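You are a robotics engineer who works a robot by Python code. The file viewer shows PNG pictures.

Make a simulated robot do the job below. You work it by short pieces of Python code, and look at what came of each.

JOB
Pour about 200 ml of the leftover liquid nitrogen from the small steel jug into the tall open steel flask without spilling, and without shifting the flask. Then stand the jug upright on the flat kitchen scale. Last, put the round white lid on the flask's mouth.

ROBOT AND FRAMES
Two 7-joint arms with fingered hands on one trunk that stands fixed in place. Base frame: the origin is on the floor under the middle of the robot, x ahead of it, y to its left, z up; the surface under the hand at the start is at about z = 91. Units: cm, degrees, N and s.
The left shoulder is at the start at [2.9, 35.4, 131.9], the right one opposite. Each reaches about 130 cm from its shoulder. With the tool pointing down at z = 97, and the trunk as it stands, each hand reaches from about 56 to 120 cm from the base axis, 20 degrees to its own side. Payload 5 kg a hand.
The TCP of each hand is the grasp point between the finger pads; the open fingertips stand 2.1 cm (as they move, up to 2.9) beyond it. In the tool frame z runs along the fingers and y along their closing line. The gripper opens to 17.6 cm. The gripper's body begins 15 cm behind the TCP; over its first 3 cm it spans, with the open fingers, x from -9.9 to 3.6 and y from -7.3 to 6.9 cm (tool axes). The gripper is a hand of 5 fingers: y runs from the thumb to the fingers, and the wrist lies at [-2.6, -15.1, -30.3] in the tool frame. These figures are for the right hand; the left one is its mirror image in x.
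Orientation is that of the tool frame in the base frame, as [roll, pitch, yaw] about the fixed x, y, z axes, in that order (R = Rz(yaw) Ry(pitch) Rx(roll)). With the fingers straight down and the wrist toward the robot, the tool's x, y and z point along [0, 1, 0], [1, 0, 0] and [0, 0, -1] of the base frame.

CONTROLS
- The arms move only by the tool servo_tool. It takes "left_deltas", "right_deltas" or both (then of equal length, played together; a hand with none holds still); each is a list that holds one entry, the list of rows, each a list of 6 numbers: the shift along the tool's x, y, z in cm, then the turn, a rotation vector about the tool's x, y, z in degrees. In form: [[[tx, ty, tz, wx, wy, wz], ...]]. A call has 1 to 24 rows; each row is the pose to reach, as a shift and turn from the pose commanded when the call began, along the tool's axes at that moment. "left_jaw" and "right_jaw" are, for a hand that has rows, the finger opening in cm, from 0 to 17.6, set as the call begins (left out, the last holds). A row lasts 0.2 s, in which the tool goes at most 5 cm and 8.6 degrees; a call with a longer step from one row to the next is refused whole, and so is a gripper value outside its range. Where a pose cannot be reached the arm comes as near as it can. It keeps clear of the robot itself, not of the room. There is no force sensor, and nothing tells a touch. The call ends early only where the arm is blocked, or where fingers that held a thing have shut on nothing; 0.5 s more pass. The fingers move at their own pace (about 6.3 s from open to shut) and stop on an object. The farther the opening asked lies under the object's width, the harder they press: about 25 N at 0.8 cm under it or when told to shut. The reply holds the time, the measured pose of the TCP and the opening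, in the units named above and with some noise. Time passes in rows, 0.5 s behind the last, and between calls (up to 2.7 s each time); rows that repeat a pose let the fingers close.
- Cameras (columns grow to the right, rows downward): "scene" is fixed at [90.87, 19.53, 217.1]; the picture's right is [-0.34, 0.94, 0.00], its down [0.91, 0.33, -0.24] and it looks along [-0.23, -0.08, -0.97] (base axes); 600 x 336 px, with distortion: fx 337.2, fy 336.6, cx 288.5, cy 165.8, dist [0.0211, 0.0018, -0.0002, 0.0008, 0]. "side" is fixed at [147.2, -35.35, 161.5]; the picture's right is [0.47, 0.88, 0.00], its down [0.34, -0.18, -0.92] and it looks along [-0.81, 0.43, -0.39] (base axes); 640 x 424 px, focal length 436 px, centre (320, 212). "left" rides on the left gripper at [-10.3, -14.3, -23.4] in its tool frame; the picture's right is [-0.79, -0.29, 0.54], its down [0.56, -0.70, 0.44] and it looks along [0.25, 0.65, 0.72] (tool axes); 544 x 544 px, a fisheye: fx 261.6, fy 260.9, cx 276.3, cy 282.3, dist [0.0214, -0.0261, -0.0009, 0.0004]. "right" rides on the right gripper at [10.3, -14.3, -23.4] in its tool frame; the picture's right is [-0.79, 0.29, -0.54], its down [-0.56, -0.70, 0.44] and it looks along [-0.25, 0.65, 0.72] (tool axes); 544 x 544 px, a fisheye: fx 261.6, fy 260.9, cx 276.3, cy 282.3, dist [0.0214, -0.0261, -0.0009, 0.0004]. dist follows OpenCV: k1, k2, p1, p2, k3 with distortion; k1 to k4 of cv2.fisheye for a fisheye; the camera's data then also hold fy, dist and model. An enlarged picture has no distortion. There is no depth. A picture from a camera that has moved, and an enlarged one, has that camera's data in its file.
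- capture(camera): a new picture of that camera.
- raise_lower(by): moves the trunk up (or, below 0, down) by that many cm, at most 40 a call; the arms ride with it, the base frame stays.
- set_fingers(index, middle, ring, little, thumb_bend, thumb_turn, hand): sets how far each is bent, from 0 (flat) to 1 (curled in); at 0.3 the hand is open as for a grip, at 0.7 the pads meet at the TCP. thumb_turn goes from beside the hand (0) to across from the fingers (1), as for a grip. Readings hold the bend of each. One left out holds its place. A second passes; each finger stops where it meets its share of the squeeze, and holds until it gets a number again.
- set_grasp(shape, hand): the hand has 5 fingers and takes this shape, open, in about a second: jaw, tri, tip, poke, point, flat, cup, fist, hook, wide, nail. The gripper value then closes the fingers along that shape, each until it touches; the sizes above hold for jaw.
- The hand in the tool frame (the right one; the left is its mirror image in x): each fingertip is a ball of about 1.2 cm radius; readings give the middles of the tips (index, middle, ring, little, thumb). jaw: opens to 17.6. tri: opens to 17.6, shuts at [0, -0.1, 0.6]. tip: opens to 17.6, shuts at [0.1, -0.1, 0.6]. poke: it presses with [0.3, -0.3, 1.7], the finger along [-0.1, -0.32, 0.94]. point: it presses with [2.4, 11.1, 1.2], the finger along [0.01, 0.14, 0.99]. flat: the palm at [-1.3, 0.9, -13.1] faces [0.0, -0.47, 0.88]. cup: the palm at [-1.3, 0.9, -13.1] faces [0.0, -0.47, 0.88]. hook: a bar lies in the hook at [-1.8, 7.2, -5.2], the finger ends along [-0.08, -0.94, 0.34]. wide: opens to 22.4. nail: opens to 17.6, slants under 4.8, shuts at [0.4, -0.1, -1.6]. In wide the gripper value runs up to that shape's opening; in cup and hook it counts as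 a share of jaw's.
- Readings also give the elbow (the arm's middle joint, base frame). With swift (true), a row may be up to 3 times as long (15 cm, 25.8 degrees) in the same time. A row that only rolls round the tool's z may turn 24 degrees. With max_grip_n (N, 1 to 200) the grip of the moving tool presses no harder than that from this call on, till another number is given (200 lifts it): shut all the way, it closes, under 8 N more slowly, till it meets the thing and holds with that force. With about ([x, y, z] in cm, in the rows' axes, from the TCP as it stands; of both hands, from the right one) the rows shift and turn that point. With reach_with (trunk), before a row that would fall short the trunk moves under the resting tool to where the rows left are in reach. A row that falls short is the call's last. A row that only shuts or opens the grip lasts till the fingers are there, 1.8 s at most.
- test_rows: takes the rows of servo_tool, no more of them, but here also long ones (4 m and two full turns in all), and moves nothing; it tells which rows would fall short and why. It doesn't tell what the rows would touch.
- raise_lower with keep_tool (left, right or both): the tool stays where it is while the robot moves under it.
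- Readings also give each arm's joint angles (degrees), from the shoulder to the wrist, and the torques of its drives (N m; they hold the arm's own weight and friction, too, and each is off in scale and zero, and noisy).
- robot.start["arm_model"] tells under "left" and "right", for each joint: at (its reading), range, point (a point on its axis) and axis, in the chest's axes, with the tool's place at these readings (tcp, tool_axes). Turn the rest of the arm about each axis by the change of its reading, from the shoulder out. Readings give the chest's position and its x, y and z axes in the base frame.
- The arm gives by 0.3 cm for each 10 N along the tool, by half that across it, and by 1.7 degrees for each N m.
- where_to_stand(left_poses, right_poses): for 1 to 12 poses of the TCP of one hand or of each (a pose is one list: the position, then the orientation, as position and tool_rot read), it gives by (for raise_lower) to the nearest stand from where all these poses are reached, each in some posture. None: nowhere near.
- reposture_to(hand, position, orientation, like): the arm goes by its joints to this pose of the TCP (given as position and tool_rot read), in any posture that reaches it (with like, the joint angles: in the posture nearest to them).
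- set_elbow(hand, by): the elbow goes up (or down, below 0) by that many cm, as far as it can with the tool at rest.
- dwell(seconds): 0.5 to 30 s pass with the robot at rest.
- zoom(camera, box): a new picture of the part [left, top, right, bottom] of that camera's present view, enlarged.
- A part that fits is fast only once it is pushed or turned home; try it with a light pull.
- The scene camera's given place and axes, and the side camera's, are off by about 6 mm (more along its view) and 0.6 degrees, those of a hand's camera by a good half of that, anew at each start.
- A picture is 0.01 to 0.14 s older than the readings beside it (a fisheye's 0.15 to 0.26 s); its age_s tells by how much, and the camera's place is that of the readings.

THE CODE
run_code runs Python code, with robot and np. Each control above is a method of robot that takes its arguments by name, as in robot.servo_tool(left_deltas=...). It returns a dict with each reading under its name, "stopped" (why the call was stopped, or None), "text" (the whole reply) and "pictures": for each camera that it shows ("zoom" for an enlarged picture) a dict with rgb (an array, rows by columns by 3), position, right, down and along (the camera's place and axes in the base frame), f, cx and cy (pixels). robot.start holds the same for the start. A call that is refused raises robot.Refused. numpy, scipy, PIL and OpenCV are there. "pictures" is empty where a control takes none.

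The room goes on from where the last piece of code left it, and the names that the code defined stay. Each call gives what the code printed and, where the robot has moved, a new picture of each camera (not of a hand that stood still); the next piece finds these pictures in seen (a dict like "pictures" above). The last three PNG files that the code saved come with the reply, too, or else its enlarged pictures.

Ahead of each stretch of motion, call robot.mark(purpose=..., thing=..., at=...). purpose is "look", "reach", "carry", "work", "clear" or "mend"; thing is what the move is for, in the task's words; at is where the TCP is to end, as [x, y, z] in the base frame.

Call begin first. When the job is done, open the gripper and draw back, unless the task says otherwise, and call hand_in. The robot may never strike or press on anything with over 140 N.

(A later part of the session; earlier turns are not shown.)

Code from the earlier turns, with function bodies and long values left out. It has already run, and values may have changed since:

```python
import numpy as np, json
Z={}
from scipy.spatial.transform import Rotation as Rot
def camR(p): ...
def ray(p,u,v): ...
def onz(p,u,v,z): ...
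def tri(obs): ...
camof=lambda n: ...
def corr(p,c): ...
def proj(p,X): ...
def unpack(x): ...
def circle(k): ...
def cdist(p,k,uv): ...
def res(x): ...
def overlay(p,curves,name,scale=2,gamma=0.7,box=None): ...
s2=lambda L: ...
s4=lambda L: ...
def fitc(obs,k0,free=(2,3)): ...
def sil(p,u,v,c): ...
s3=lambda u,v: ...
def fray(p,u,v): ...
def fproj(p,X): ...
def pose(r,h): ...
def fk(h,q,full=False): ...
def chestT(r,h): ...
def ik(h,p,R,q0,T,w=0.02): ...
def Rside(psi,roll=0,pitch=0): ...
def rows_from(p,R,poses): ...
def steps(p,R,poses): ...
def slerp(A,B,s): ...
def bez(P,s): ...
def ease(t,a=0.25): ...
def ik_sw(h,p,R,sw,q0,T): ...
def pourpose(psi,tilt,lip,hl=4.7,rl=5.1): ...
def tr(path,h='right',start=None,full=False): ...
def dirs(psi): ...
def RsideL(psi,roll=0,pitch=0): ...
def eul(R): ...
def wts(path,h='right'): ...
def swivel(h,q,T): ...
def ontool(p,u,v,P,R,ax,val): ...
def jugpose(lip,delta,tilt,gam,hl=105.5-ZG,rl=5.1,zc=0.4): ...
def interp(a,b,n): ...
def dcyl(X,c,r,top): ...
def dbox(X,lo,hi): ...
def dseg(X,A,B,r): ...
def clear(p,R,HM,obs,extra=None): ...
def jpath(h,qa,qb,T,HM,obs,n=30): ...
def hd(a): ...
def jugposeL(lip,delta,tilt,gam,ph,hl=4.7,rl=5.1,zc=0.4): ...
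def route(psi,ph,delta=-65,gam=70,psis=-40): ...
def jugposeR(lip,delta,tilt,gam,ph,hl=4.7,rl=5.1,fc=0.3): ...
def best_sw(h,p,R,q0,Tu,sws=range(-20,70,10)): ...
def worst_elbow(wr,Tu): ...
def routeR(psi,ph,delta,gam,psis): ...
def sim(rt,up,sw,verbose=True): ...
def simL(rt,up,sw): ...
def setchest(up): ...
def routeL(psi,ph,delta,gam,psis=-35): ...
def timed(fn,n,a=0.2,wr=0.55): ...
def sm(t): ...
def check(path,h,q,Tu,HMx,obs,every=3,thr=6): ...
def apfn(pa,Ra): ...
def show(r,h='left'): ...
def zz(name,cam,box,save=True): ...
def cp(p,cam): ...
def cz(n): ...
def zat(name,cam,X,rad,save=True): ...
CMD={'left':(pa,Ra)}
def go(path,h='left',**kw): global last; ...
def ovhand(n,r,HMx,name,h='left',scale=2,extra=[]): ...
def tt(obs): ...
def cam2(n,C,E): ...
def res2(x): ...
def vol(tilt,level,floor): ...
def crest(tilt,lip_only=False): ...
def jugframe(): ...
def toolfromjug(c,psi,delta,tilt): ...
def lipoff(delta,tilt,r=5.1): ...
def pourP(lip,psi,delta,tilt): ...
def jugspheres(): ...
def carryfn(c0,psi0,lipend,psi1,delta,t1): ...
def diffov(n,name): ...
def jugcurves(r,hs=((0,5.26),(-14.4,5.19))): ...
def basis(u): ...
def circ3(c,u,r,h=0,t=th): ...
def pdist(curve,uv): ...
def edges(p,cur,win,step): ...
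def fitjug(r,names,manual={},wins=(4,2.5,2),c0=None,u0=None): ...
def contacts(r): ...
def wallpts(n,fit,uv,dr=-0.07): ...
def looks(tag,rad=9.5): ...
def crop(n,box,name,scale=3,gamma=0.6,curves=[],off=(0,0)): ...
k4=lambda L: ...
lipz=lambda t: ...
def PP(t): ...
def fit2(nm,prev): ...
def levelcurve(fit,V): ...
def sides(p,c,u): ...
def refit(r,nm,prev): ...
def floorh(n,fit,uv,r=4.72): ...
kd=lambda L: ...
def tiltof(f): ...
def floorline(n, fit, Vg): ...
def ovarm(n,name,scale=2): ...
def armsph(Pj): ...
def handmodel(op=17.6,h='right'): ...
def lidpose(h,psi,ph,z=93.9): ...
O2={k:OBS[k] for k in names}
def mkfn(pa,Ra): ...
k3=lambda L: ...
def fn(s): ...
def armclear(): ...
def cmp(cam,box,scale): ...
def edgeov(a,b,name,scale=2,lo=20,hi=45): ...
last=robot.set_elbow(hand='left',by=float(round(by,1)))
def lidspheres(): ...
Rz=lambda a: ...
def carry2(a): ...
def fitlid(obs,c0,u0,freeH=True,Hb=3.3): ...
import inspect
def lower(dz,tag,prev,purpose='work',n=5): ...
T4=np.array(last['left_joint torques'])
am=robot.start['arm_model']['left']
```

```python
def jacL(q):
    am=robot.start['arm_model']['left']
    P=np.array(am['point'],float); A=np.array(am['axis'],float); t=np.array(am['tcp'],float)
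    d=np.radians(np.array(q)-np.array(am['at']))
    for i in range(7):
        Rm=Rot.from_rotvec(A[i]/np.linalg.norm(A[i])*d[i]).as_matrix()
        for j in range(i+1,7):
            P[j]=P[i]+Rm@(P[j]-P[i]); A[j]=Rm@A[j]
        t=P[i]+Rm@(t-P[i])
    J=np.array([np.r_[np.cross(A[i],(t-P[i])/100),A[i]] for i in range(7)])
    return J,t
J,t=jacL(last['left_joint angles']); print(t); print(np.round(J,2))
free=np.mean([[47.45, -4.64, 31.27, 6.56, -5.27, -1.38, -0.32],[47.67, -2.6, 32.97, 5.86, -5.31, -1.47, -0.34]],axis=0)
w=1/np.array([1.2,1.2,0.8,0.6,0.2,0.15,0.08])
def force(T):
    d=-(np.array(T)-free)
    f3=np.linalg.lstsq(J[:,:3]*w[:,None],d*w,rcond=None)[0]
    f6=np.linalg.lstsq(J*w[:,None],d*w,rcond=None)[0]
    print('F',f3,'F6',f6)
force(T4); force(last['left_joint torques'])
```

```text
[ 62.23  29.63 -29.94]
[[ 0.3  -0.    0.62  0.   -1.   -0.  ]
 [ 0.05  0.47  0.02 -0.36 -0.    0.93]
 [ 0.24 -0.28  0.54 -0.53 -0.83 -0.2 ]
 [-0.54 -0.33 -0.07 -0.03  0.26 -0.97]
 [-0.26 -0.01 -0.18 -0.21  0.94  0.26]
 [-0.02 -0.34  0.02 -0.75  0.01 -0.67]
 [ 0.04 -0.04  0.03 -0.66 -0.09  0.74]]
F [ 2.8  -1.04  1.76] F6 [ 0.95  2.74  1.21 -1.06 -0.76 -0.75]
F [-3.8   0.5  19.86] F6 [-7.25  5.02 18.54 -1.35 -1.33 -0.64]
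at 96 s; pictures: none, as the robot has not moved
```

```python
pc,Rc=CMD['left']
tgt=pc+np.array([-0.05,0,-0.7])
robot.mark(purpose='work',thing='round white lid',at=[float(v) for v in tgt])
go([(pc+(tgt-pc)*s,Rc) for s in (0.25,0.5,0.75,1.0)],left_jaw=15.3,max_grip_n=30)
force(last['left_joint torques'])
zz('sd_lidnow2','side',[352,170,436,226],False)
zz('l_now6','left',[180,230,400,480],False)
edgeov('sd_lidnow','sd_lidnow2','e1.png'); edgeov('l_now5','l_now6','e2.png')
```

```text
t 96.6 stopped None
  position [65.16, 29.51, 124.21]
  tool_rot [179.5, 15.8, 116.8]
  opening 16.54
  bend [0.33, 0.33, 0.36, 0.36, 0.26, 0.98]
  fingertips [[-1.0, 9.34, 0.85], [1.87, 9.42, 0.63], [4.83, 8.82, 0.02], [7.49, 8.87, -2.8], [-0.11, -9.71, 0.53]]
  joint angles [110.9, 55.8, -117.6, 136.1, 48.2, -74.9, 121.3]
  joint torques [33.11, -4.39, 16.53, 6.54, -1.33, -1.66, -1.12]
  elbow [31.36, 75.3, 165.19]
  chest [2.09, -0.14, 155.74]
  err [-0.11 -0.11  1.58] [-0.5  -0.02 -0.03]
["left joints allow a turn about the tool's z of: [60.0, -70.0]"]
F [-3.86  0.75 28.36] F6 [-3.05 -0.92 28.72  0.46  0.39  0.36]
at 97 s; pictures: scene, side, e1.png, e2.png
```

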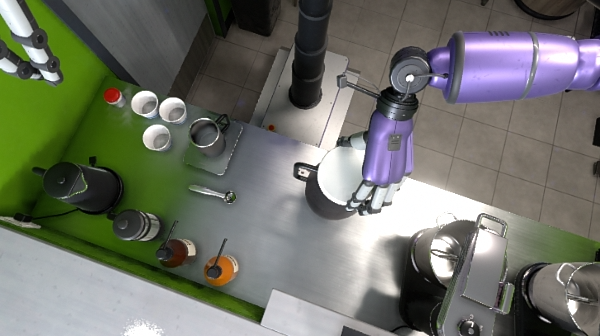

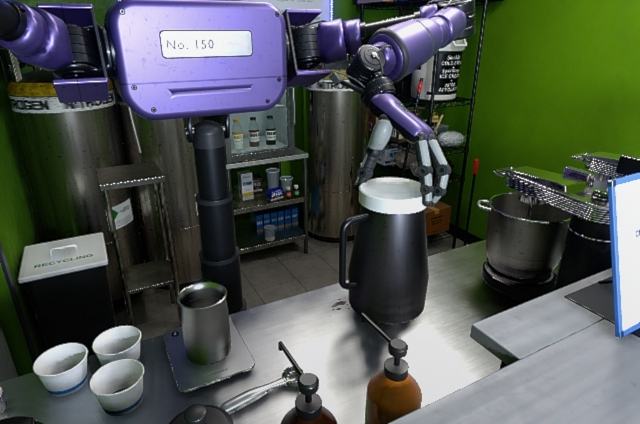

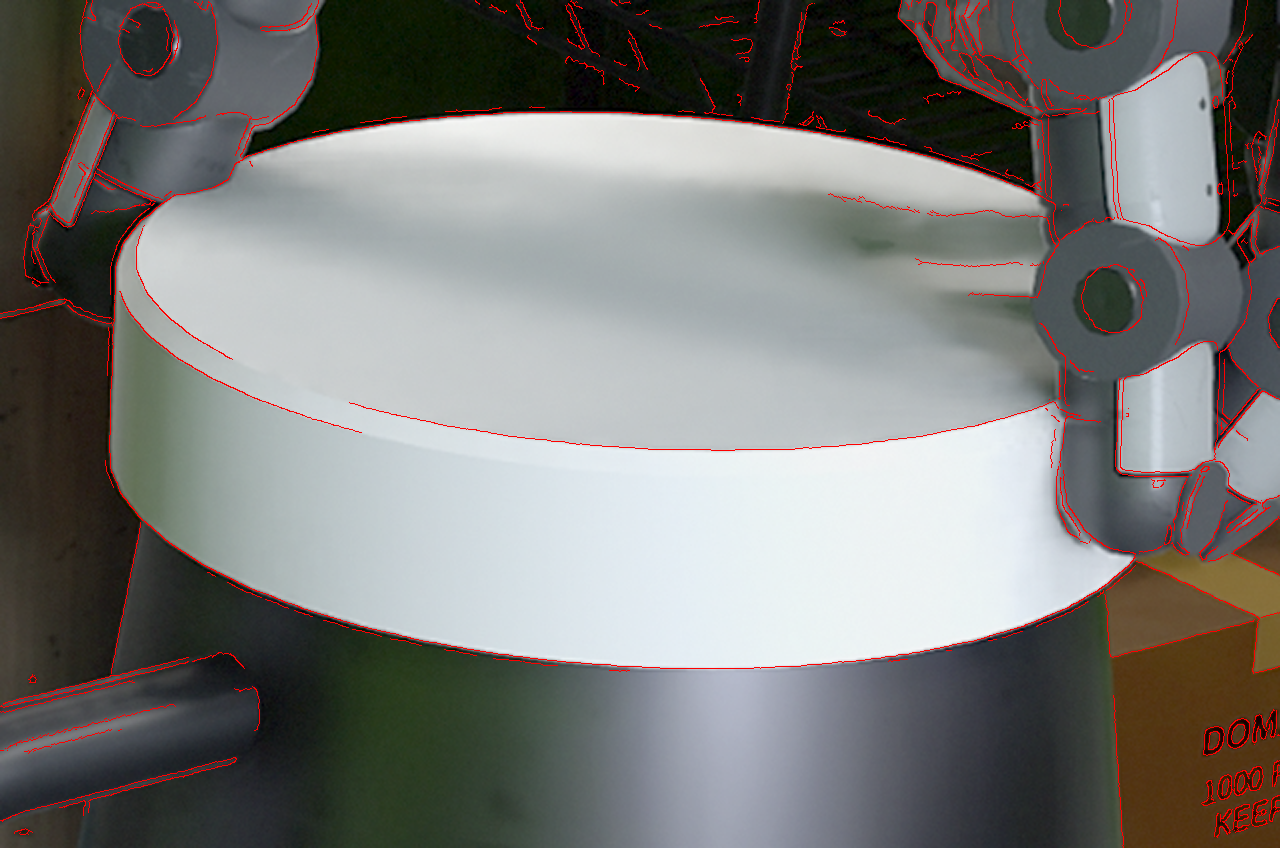

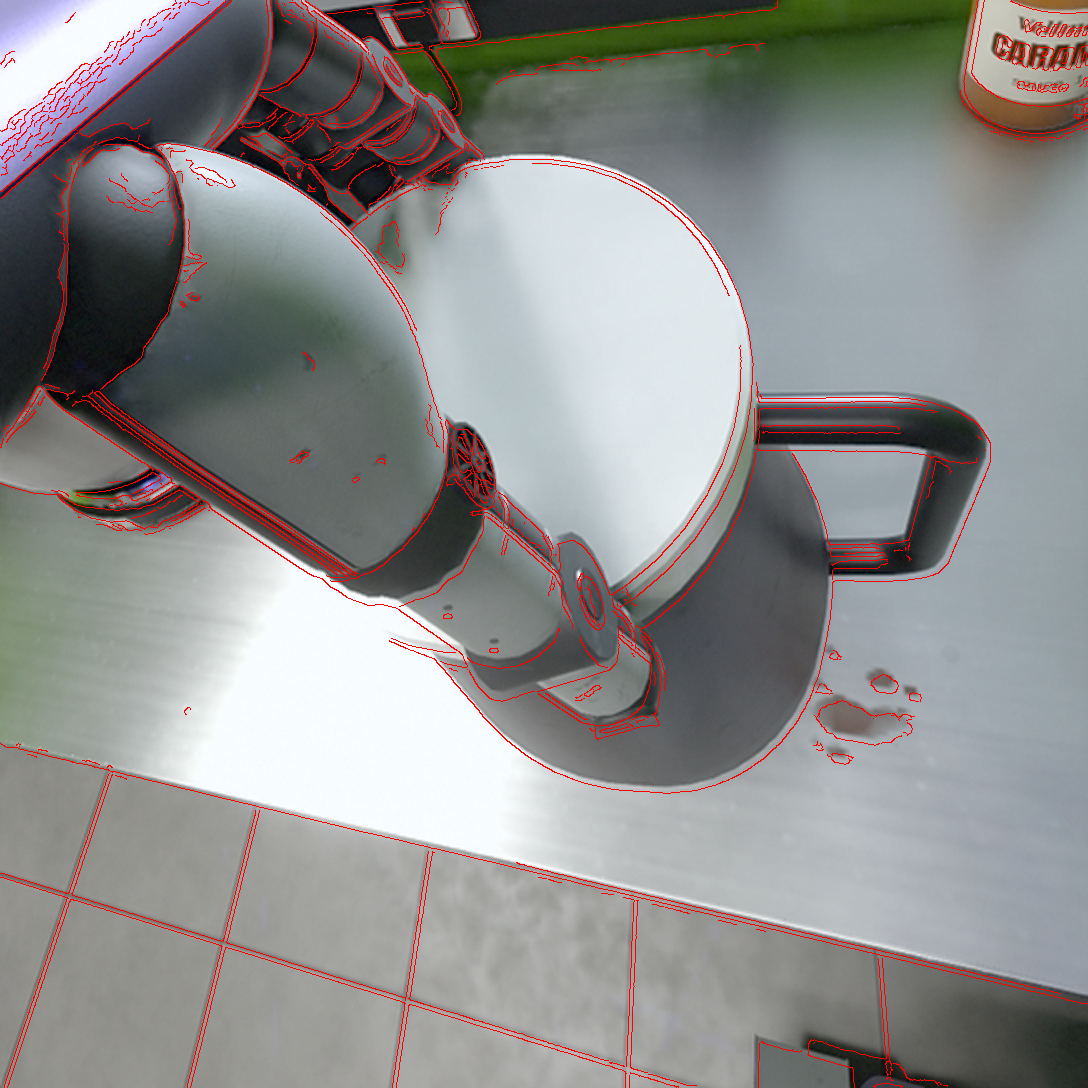

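```python
r=robot.capture(camera='side'); print(r['text'][:1500])
if 'left_joint torques' in r: force(r['left_joint torques'])
pc,Rc=CMD['left']; print(pc)
```

```text
taken
[ 65.27  29.62 122.63]
at 97 s; pictures: none, as the robot has not moved
```

```python
pc,Rc=CMD['left']
pa=np.array([65.3,29.6,124.1])
path=[(pc+(pa-pc)*s,Rc) for s in (0.6,1.0)]+[(pa+np.array([0,0,d]),Rc) for d in (0.05,0.15,0.35,0.7)]
pb=path[-1][0]; pe=pb+np.array([0,2.0,15.5])
for s in np.linspace(0,1,9)[1:]:
    e=0.15*s+0.85*(3*s*s-2*s**3)
    path.append((bez([pb,pb+np.array([0,0,9.]),pe],e),Rc))
for p,_ in path: print(p.round(2))
print(tr(path,'left',start=CMD['left']))
q=check(path,'left',np.array(last['left_joint angles']),chestT(last),handmodel(20.5,'left'),O2)
```

```text
[ 65.29  29.61 123.51]
[ 65.3  29.6 124.1]
[ 65.3   29.6  124.15]
[ 65.3   29.6  124.25]
[ 65.3   29.6  124.45]
[ 65.3  29.6 124.8]
[ 65.3   29.61 125.79]
[ 65.3   29.66 127.79]
[ 65.3   29.81 130.39]
[ 65.3   30.1  133.18]
[ 65.3   30.51 135.81]
[ 65.3   30.98 138.01]
[ 65.3   31.39 139.57]
[ 65.3  31.6 140.3]
every row is in reach
Traceback (most recent call last):
  File "code90", line 10, in <module>
    q=check(path,'left',np.array(last['left_joint angles']),chestT(last),handmodel(20.5,'left'),O2)
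                                                            ~~~~~~^^^^^^
TypeError: chestT() missing 1 required positional argument: 'h'
at 97 s; pictures: scene, side
```

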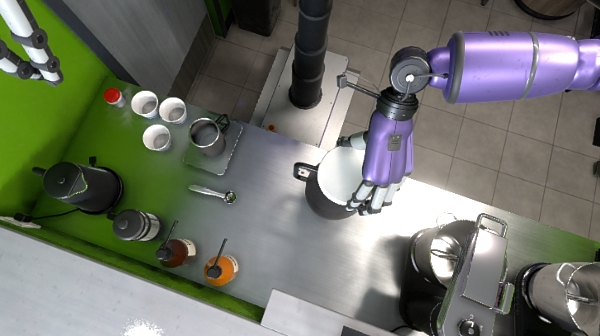

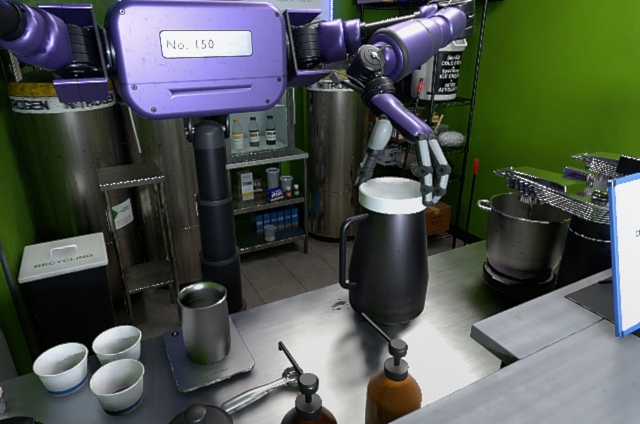

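```python
path=path[:2]+[(pa+np.array([0,0,0.02]),Rc)]+path[2:]
q=check(path,'left',np.array(last['left_joint angles']),chestT(last,'left'),handmodel(20.5,'left'),O2)
print(q)
assert 2<q[3]<141
robot.mark(purpose='clear',thing='round white lid',at=[float(v) for v in path[-1][0]])
go(path,left_jaw=21.0)
zz('sd_lidfin','side',[352,170,436,226],False)
edgeov('sd_lidnow2','sd_lidfin','e1.png')
```

```text
2 [ 65.3  29.6 124.1] [ 111.   55. -118.  136.   48.  -75.  121.] 0.0 [ 34.  75. 165.] [ 47.  32. 152.]
5 [ 65.3  29.6 124.4] [ 111.   56. -118.  136.   49.  -75.  121.] 0.0 [ 34.  75. 165.] [ 47.  32. 153.]
8 [ 65.3  29.7 127.8] [ 114.   56. -116.  136.   53.  -76.  119.] 0.0 [ 33.  75. 167.] [ 47.  32. 156.]
11 [ 65.3  30.5 135.8] [ 121.   58. -112.  135.   63.  -78.  113.] 0.0 [ 30.  76. 170.] [ 47.  33. 164.]
14 [ 65.3  31.6 140.3] [ 125.   59. -110.  134.   69.  -80.  108.] 0.0 [ 28.  76. 171.] [ 47.  34. 169.]
clearance {'flask': (2.0, 0)}
[ 124.74   59.19 -109.53  133.73   68.88  -79.52  108.28]
t 100.1 stopped None
  position [65.31, 31.64, 140.52]
  tool_rot [179.3, 15.5, 116.9]
  opening 21.07
  bend [0.26, 0.25, 0.24, 0.17, 0.0, 1.0]
  fingertips [[-1.13, 11.64, -0.67], [1.95, 11.79, -0.39], [4.85, 11.9, -1.05], [7.5, 11.48, -4.32], [-0.07, -11.89, -0.75]]
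  joint angles [125.1, 59.2, -109.6, 134.0, 69.1, -79.6, 108.7]
  joint torques [45.63, -10.91, 31.39, -1.41, -5.55, -0.26, -0.42]
  elbow [26.1, 76.58, 171.13]
  chest [2.29, -0.03, 155.88]
  err [0.01 0.04 0.22] [-0.15 -0.06  0.13]
["left joints allow a turn about the tool's z of: [250.0, -110.0]"]
at 100 s; pictures: scene, left, side, e1.png
```

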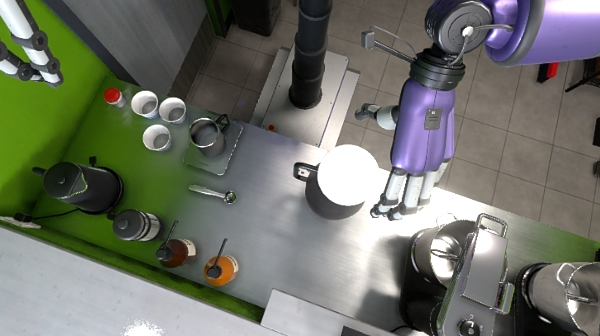

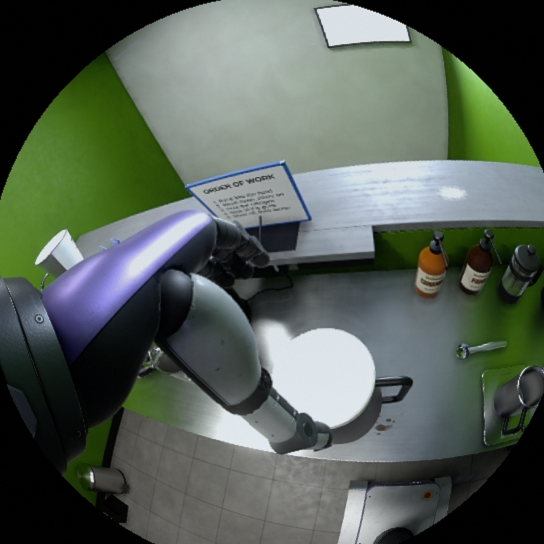

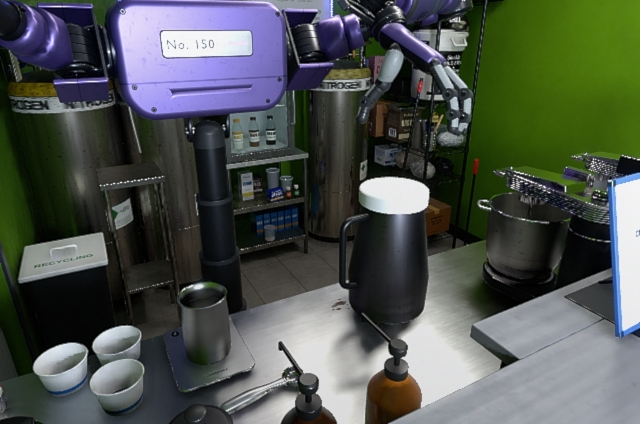

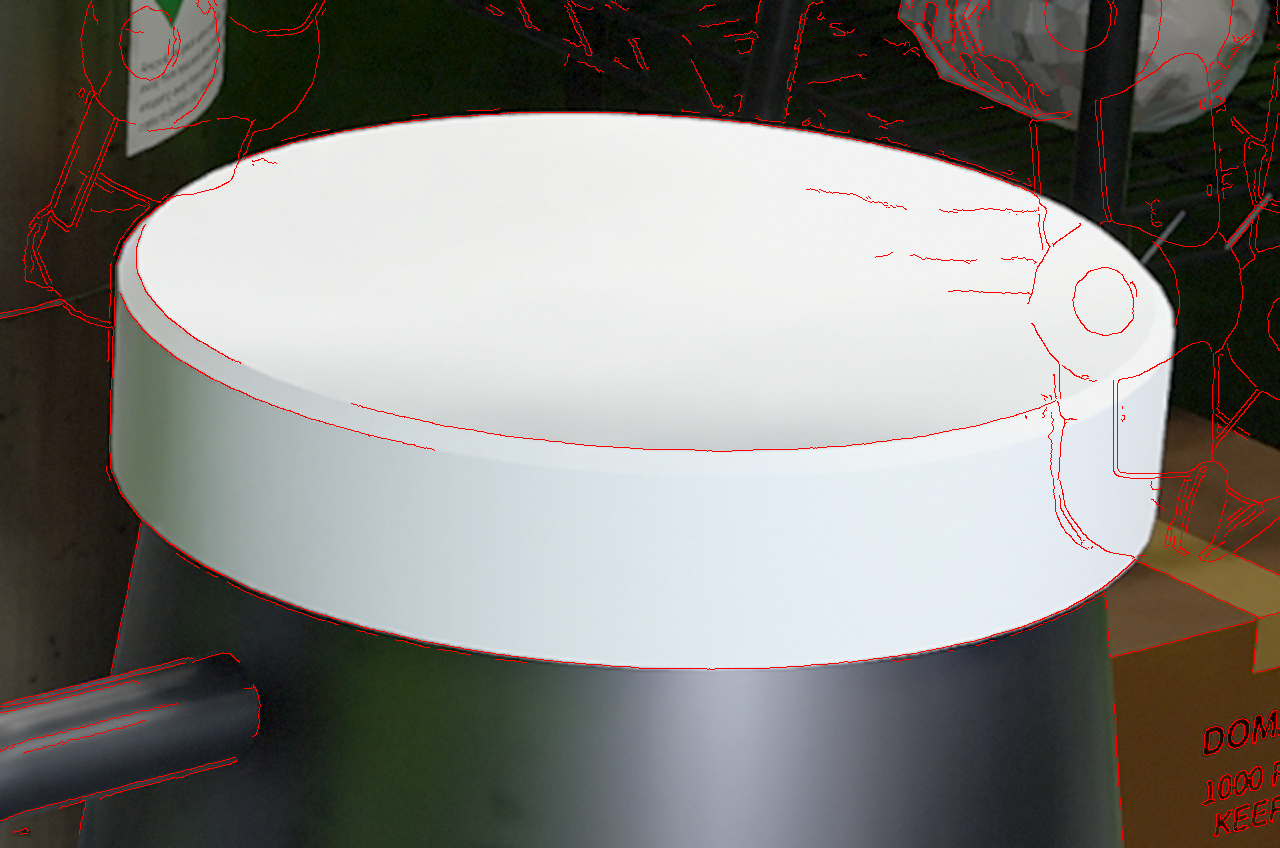

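```python
zz('sc_fin','scene',[290,145,380,225],False); edgeov('sc_flask','sc_fin','f1.png')
Z['sc_s0']=robot.start['pictures']['scene']; Z['sd_s0']=robot.start['pictures']['side']
Z['sc_s1']=robot.capture(camera='scene')['pictures']['scene']; Z['sd_s1']=robot.capture(camera='side')['pictures']['side']
edgeov('sc_s0','sc_s1','f2.png'); edgeov('sd_s0','sd_s1','f3.png')
```

```text
at 100 s; pictures: f1.png, f2.png, f3.png
```

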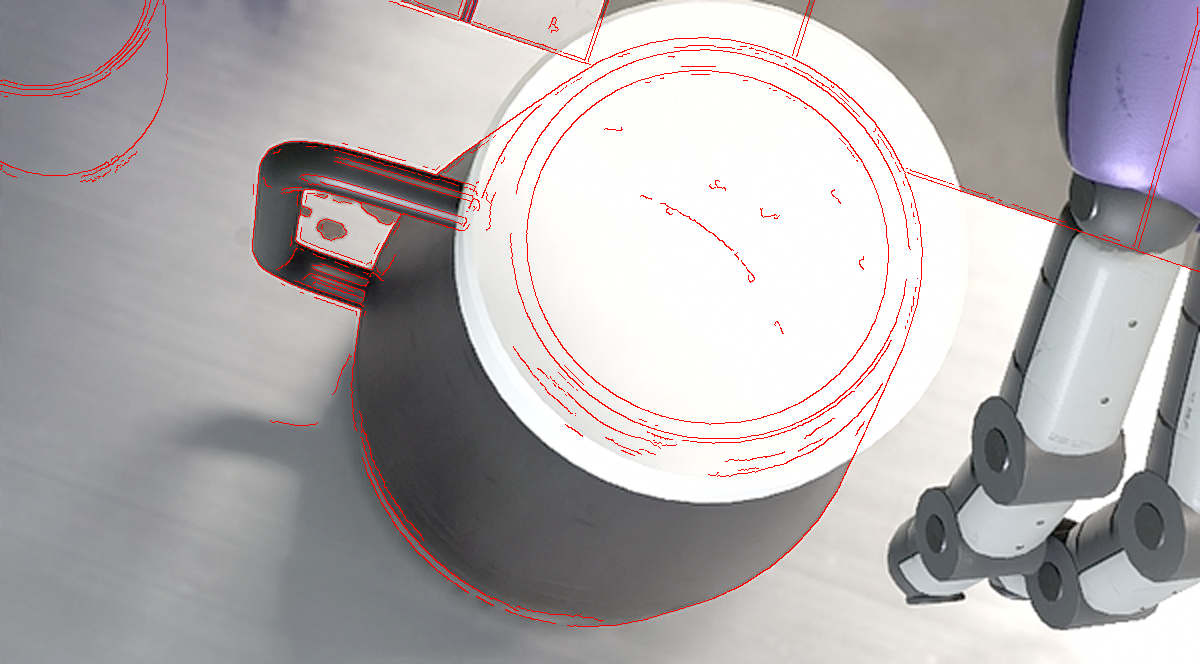

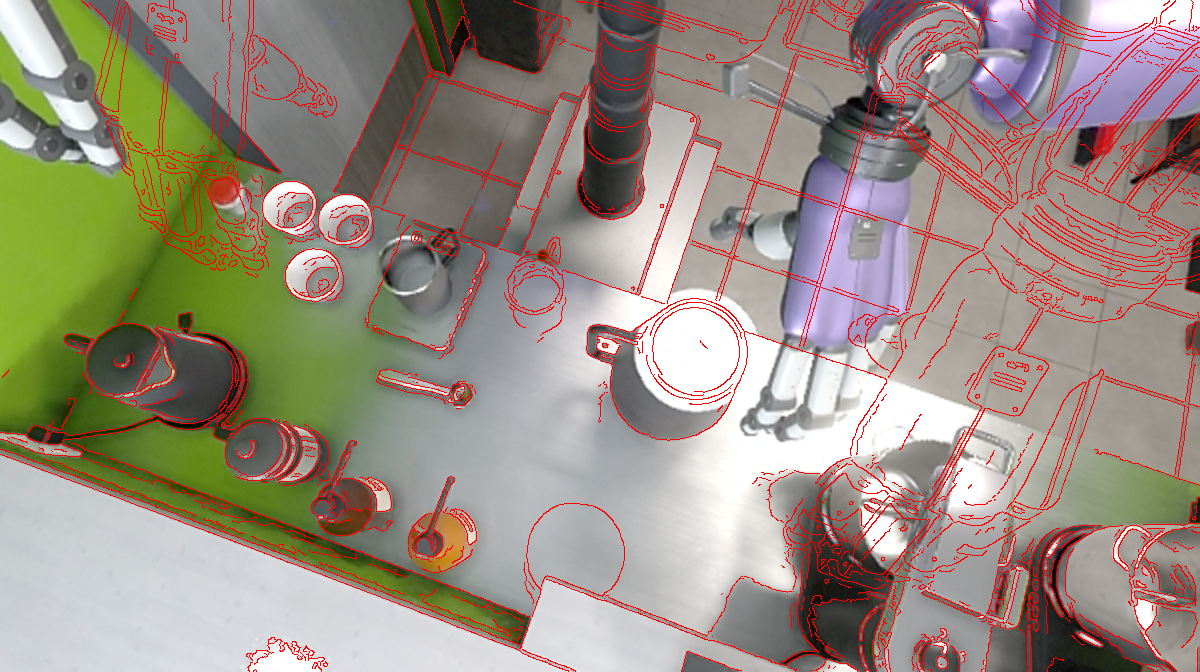

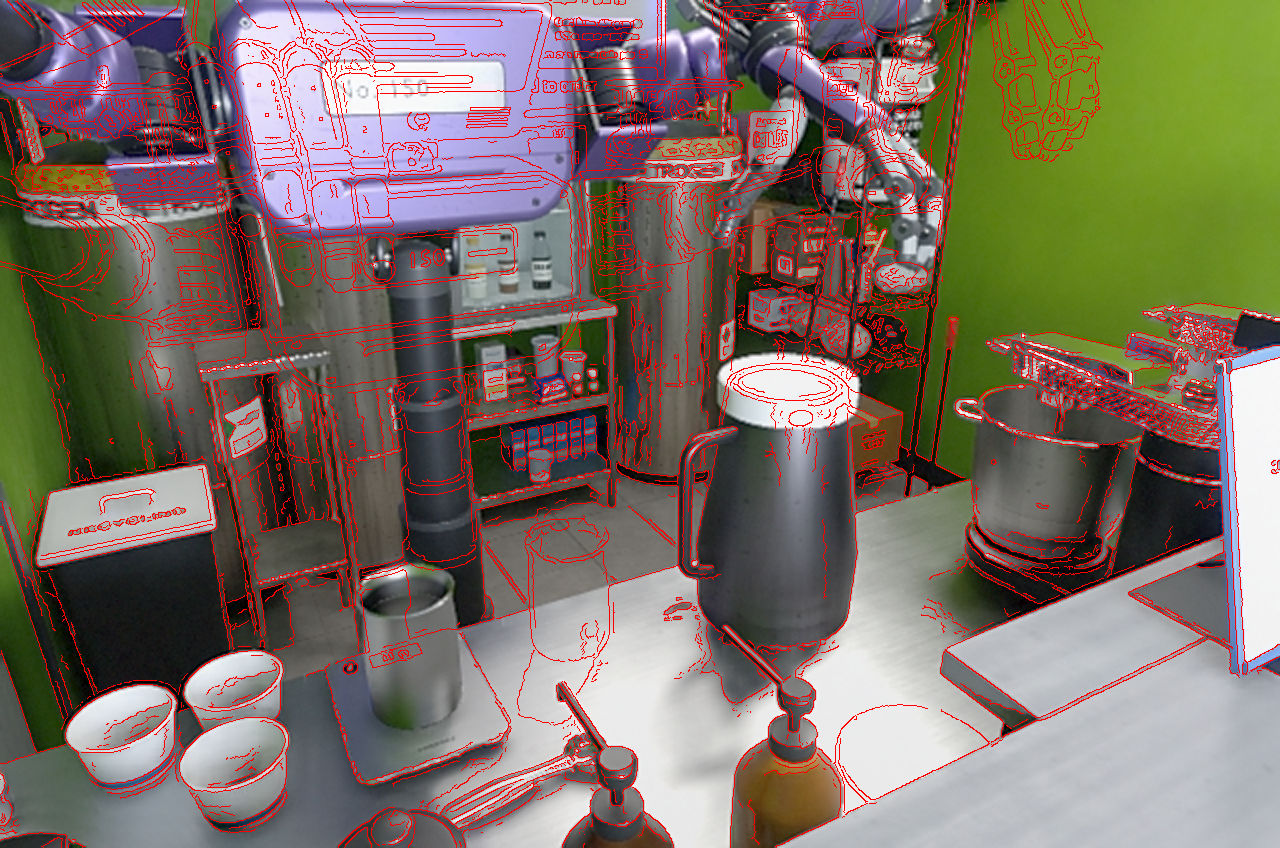

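Request:
hand_in()

```text
Handed in.
```

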